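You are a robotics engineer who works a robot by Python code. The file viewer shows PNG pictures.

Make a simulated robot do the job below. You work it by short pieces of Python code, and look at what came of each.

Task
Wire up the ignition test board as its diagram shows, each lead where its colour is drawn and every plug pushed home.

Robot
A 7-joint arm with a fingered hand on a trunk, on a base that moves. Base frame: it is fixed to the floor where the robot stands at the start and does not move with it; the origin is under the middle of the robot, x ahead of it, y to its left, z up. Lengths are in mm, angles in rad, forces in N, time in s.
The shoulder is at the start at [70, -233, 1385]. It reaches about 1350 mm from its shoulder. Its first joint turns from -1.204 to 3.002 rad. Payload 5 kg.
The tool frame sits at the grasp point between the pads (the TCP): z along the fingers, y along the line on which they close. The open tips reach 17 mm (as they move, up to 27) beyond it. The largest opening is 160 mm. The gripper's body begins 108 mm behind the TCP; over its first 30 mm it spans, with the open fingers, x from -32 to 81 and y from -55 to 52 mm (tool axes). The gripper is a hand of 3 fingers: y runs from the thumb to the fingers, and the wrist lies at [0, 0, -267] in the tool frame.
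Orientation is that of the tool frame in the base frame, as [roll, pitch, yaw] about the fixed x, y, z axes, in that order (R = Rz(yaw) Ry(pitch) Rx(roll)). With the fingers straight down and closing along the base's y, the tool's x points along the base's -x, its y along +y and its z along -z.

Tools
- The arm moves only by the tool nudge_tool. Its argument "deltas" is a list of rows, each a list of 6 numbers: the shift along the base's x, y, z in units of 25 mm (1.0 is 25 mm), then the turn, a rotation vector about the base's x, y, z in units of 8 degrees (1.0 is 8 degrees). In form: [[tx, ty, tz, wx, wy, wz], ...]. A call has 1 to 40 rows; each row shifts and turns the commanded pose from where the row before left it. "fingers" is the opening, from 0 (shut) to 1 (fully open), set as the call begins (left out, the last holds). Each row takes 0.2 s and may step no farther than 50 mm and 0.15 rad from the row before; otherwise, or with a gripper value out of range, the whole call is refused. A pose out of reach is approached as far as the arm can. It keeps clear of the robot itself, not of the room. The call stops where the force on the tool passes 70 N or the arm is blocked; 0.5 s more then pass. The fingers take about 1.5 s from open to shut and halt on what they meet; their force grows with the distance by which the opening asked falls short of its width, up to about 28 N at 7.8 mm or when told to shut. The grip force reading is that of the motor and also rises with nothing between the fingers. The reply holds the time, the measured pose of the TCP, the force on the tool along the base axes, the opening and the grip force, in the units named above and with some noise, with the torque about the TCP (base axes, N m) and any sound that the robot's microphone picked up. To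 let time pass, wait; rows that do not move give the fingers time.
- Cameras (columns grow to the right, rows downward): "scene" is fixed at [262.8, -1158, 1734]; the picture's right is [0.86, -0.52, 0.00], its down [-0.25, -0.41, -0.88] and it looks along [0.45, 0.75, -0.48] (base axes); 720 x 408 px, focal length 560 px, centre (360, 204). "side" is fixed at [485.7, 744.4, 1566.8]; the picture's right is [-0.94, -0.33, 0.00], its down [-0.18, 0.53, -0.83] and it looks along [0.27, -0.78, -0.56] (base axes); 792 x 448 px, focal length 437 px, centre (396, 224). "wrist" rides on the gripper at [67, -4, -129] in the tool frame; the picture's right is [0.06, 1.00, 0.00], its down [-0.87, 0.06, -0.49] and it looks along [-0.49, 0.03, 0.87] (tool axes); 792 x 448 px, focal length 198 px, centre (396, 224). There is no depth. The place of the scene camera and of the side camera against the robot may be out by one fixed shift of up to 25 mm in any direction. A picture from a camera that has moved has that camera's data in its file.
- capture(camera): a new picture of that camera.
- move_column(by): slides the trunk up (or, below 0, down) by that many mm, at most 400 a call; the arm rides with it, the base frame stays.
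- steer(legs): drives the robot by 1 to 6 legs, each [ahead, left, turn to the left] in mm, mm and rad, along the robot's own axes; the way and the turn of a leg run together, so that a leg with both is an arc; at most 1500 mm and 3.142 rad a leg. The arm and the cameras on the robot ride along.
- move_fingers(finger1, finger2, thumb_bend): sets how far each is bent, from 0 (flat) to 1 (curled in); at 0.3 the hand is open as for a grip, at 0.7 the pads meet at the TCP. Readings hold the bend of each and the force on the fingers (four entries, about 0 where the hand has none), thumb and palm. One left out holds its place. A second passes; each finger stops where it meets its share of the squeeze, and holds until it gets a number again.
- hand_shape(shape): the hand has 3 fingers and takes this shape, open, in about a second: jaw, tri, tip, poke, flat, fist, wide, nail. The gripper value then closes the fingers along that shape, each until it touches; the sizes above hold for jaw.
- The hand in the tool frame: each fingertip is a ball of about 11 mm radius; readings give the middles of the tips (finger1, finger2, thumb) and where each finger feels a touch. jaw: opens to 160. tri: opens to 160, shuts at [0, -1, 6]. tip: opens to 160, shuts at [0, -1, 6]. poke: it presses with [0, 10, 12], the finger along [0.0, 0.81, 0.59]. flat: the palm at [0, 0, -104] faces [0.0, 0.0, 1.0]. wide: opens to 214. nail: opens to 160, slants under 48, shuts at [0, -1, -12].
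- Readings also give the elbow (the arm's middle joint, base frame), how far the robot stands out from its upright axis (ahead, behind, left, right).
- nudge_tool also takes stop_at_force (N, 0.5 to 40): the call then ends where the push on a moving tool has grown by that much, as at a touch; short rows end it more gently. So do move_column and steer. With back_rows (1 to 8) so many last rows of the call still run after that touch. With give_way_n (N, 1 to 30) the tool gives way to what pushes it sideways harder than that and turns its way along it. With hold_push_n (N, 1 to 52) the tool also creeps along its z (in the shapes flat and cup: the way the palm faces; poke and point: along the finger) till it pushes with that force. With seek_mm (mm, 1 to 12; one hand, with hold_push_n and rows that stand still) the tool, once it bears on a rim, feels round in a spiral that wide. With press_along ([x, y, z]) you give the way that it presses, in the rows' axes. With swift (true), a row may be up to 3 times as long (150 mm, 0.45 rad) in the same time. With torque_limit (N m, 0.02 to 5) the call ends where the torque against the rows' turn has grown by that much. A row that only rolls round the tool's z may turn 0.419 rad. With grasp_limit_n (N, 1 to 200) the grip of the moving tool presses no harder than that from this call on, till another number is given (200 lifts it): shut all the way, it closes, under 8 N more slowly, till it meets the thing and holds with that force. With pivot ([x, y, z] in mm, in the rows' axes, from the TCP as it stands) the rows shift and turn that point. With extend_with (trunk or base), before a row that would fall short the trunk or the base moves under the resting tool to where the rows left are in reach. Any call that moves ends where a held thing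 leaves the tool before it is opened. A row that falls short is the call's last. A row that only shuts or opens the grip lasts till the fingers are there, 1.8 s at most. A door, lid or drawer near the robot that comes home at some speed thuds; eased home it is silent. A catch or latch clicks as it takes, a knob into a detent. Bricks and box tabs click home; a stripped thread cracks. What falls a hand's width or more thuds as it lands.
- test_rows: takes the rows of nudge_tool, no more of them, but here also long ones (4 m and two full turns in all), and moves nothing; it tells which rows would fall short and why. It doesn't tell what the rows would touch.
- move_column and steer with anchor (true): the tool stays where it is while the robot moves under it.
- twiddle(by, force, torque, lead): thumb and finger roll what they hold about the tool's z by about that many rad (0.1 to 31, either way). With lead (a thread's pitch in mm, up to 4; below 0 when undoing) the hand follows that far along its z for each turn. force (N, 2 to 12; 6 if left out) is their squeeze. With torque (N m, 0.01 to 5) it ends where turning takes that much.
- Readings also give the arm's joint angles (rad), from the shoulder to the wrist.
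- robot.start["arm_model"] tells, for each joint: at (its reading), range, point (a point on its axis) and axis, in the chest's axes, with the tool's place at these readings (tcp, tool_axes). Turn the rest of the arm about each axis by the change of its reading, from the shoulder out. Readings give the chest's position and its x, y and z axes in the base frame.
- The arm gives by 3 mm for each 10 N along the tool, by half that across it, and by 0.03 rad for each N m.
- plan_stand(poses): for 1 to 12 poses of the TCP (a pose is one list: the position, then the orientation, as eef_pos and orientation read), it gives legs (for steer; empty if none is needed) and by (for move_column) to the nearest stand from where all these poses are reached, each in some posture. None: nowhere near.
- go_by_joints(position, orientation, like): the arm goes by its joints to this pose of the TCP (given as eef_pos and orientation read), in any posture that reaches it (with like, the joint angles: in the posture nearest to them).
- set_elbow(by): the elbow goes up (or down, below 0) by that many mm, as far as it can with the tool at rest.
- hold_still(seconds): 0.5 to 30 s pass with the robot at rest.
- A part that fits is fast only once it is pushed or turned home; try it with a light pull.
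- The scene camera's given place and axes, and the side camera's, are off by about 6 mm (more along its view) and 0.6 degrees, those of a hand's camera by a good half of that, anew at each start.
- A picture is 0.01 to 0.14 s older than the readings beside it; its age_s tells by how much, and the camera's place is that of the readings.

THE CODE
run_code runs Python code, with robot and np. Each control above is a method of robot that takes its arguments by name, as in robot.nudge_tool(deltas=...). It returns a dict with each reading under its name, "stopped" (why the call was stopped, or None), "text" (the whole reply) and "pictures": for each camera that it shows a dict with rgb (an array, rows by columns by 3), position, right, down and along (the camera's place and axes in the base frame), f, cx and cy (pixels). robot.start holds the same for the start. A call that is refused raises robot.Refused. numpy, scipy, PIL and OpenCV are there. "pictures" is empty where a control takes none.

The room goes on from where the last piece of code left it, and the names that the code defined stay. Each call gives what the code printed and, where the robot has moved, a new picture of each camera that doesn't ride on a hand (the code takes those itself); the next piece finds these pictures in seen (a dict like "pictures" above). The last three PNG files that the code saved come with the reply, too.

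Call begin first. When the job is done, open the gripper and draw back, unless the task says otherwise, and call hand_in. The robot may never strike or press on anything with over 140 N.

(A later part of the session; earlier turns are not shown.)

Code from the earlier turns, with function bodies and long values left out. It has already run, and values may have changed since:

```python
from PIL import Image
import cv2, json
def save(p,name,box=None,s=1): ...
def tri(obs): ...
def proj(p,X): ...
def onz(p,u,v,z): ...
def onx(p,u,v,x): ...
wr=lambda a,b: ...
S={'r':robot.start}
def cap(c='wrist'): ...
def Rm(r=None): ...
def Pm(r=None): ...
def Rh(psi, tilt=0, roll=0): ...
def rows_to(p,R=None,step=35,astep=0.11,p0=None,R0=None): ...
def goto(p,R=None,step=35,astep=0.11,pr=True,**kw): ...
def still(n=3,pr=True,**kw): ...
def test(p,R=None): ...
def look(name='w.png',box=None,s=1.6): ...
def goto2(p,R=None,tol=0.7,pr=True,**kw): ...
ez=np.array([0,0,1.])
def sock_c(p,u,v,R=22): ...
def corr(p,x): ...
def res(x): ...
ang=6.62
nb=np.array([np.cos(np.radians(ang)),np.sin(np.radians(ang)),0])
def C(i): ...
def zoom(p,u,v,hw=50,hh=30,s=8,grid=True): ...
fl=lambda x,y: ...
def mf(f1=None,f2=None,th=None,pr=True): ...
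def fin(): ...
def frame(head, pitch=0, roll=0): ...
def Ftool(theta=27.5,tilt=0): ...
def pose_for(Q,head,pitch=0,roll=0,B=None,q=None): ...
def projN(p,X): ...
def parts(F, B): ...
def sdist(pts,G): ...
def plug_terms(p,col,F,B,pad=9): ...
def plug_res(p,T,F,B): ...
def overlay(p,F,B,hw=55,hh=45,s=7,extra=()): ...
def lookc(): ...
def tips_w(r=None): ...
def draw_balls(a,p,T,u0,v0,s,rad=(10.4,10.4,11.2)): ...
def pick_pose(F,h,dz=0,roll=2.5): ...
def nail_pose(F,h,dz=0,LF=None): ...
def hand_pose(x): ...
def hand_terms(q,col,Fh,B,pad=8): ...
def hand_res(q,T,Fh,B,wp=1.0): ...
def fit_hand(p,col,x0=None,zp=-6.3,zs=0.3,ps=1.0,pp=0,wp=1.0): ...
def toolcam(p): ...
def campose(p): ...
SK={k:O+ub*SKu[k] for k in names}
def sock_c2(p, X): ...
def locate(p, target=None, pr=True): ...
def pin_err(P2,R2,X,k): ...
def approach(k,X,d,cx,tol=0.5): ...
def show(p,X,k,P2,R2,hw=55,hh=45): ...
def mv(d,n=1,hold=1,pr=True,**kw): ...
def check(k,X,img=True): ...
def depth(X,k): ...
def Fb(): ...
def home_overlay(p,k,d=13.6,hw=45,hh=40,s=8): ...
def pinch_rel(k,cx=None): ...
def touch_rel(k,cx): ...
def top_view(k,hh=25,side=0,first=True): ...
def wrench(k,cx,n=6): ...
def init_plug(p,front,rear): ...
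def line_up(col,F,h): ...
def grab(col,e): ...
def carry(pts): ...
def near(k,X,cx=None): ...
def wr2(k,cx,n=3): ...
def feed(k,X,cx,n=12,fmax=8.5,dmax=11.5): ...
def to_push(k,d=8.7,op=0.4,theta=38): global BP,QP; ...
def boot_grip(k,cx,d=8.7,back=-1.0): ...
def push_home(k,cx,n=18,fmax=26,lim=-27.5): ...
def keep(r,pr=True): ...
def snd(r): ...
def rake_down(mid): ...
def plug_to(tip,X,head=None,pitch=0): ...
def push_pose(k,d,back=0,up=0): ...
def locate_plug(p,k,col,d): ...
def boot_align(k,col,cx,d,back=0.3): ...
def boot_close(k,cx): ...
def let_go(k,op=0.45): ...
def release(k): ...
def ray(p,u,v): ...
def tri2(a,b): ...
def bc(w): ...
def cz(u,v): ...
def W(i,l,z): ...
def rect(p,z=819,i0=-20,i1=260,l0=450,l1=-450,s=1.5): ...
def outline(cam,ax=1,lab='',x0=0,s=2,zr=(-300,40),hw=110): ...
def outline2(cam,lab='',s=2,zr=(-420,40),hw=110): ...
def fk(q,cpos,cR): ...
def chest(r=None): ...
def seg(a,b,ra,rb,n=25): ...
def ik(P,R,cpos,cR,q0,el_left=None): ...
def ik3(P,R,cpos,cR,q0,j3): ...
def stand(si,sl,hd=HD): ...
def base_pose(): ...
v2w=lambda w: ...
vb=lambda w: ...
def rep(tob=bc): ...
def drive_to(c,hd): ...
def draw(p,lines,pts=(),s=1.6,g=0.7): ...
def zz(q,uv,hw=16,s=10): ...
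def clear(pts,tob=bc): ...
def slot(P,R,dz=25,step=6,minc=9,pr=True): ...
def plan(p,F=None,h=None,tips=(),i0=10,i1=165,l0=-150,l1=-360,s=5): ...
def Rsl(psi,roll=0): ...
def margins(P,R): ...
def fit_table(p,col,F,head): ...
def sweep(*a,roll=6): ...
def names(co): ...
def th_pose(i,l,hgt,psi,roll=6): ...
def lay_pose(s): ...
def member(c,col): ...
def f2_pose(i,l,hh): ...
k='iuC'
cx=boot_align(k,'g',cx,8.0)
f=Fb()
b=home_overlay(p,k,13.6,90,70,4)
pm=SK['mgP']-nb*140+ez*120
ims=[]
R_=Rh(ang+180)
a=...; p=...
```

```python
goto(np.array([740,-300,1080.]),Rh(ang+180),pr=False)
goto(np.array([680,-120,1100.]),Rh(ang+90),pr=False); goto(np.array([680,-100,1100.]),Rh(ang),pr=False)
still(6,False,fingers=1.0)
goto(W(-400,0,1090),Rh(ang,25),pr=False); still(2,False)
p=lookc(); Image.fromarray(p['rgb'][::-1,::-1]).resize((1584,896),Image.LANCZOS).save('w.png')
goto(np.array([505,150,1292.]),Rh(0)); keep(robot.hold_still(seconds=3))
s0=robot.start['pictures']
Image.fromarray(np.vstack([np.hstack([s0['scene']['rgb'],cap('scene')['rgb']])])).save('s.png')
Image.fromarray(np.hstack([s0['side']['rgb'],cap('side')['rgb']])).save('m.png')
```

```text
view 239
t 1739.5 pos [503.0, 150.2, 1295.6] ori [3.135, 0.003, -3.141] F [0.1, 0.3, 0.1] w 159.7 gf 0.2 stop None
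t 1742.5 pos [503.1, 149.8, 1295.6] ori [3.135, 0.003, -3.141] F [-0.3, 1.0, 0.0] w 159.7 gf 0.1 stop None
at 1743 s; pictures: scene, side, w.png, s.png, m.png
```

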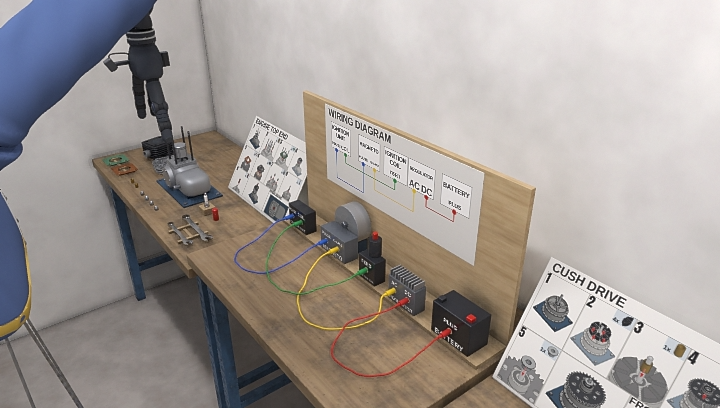

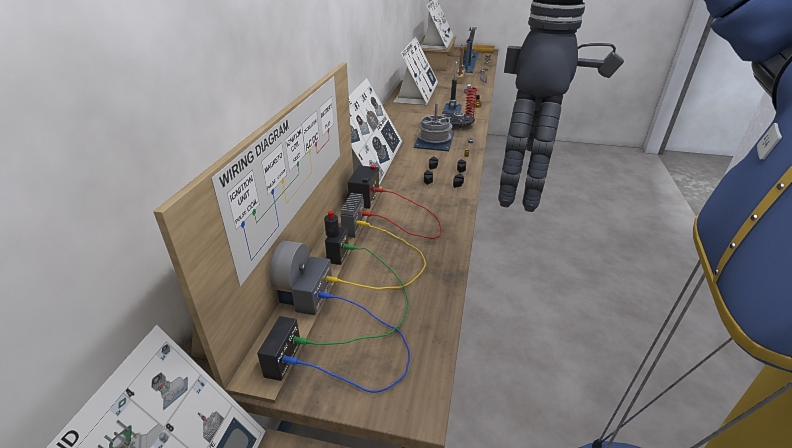

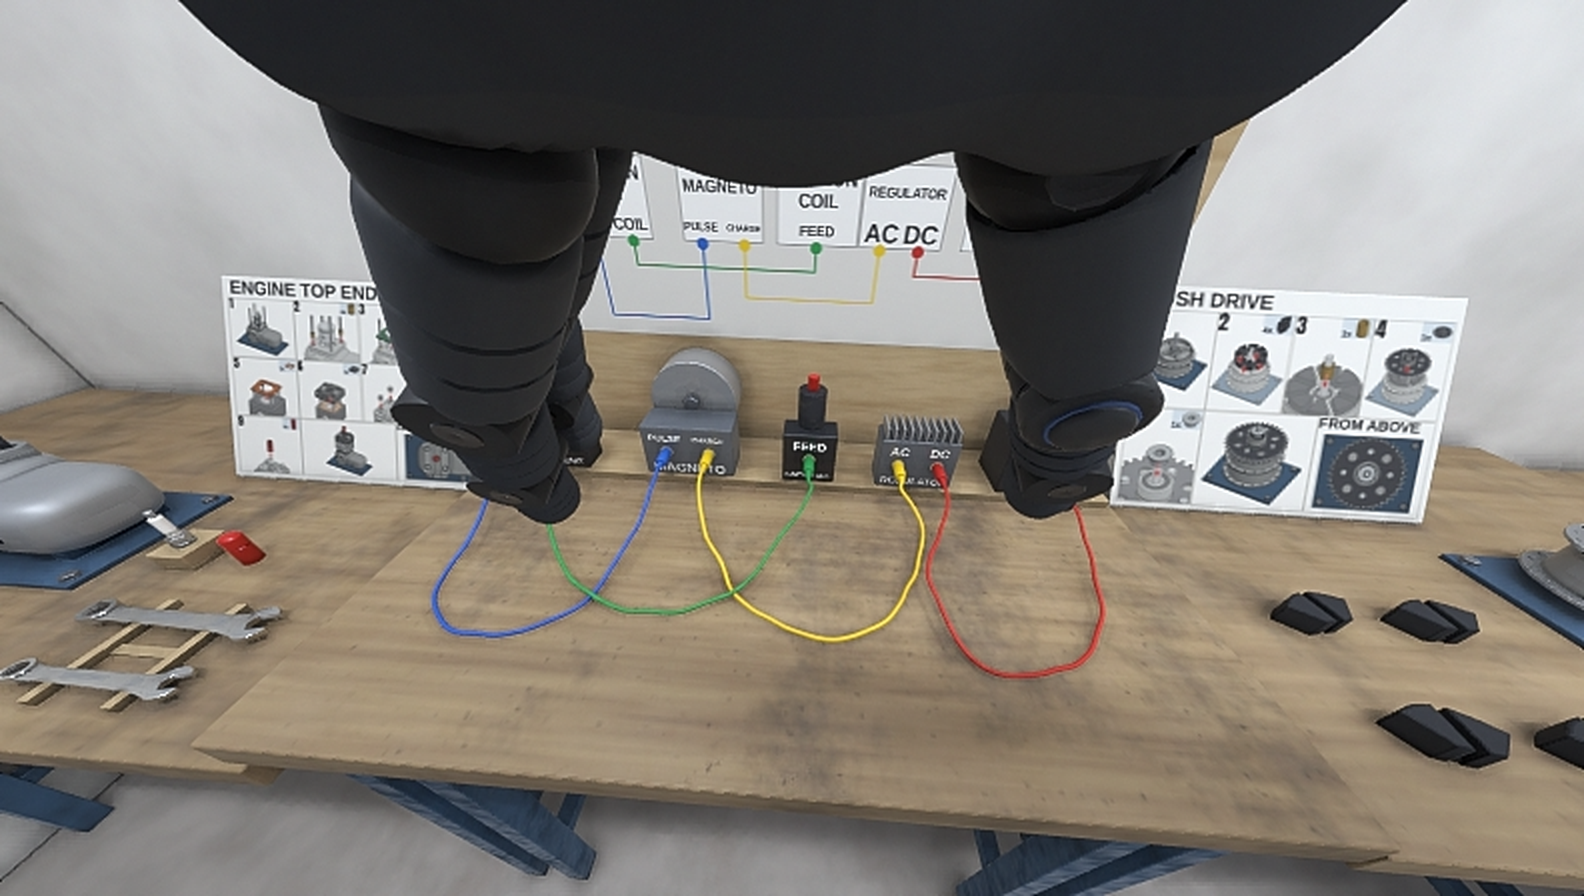

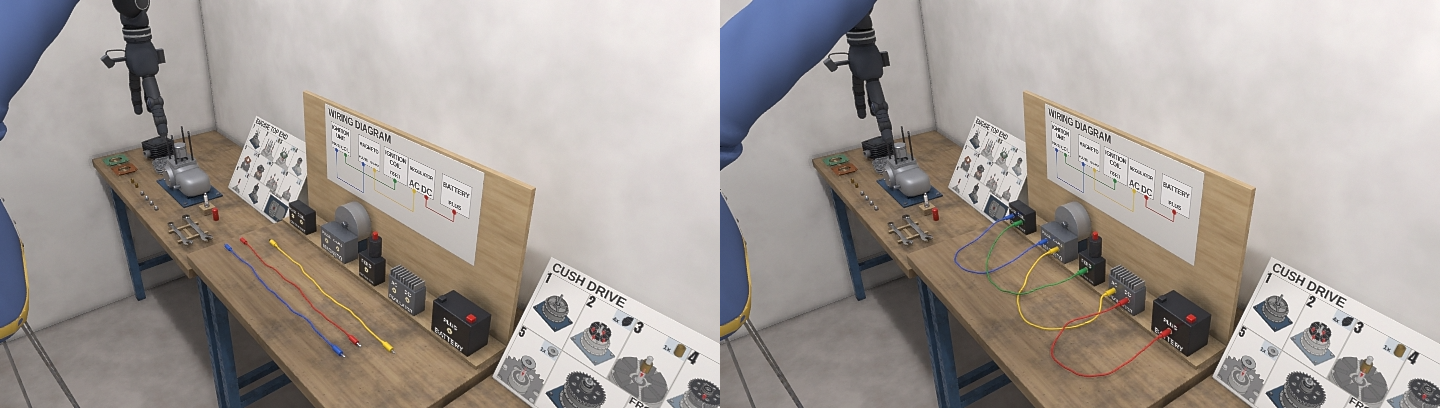

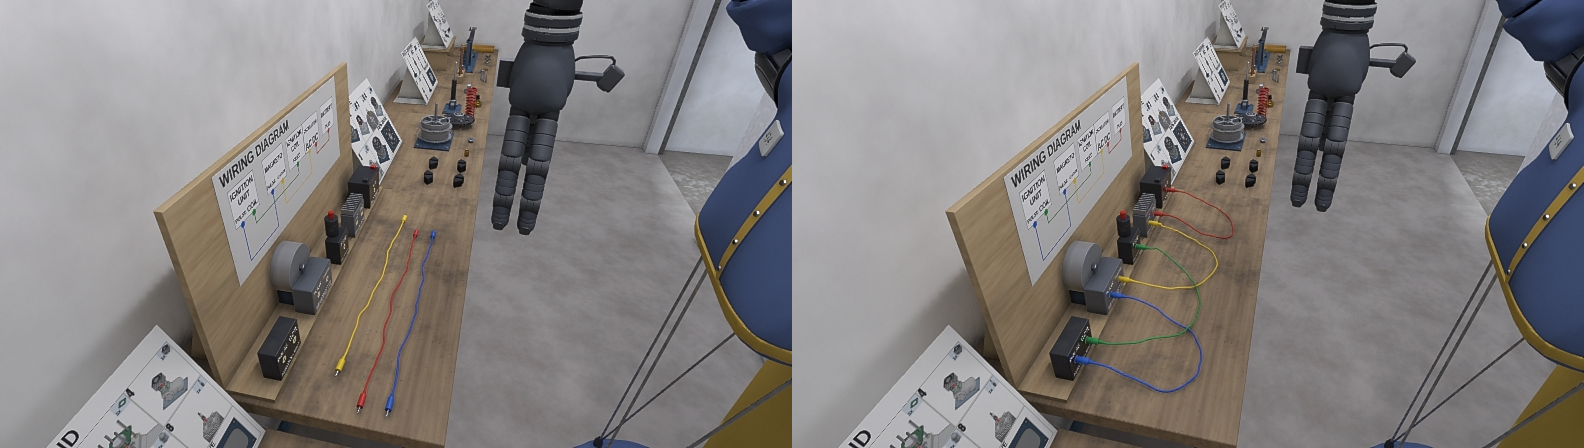

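Request:
hand_in()

```text
Handed in.
```

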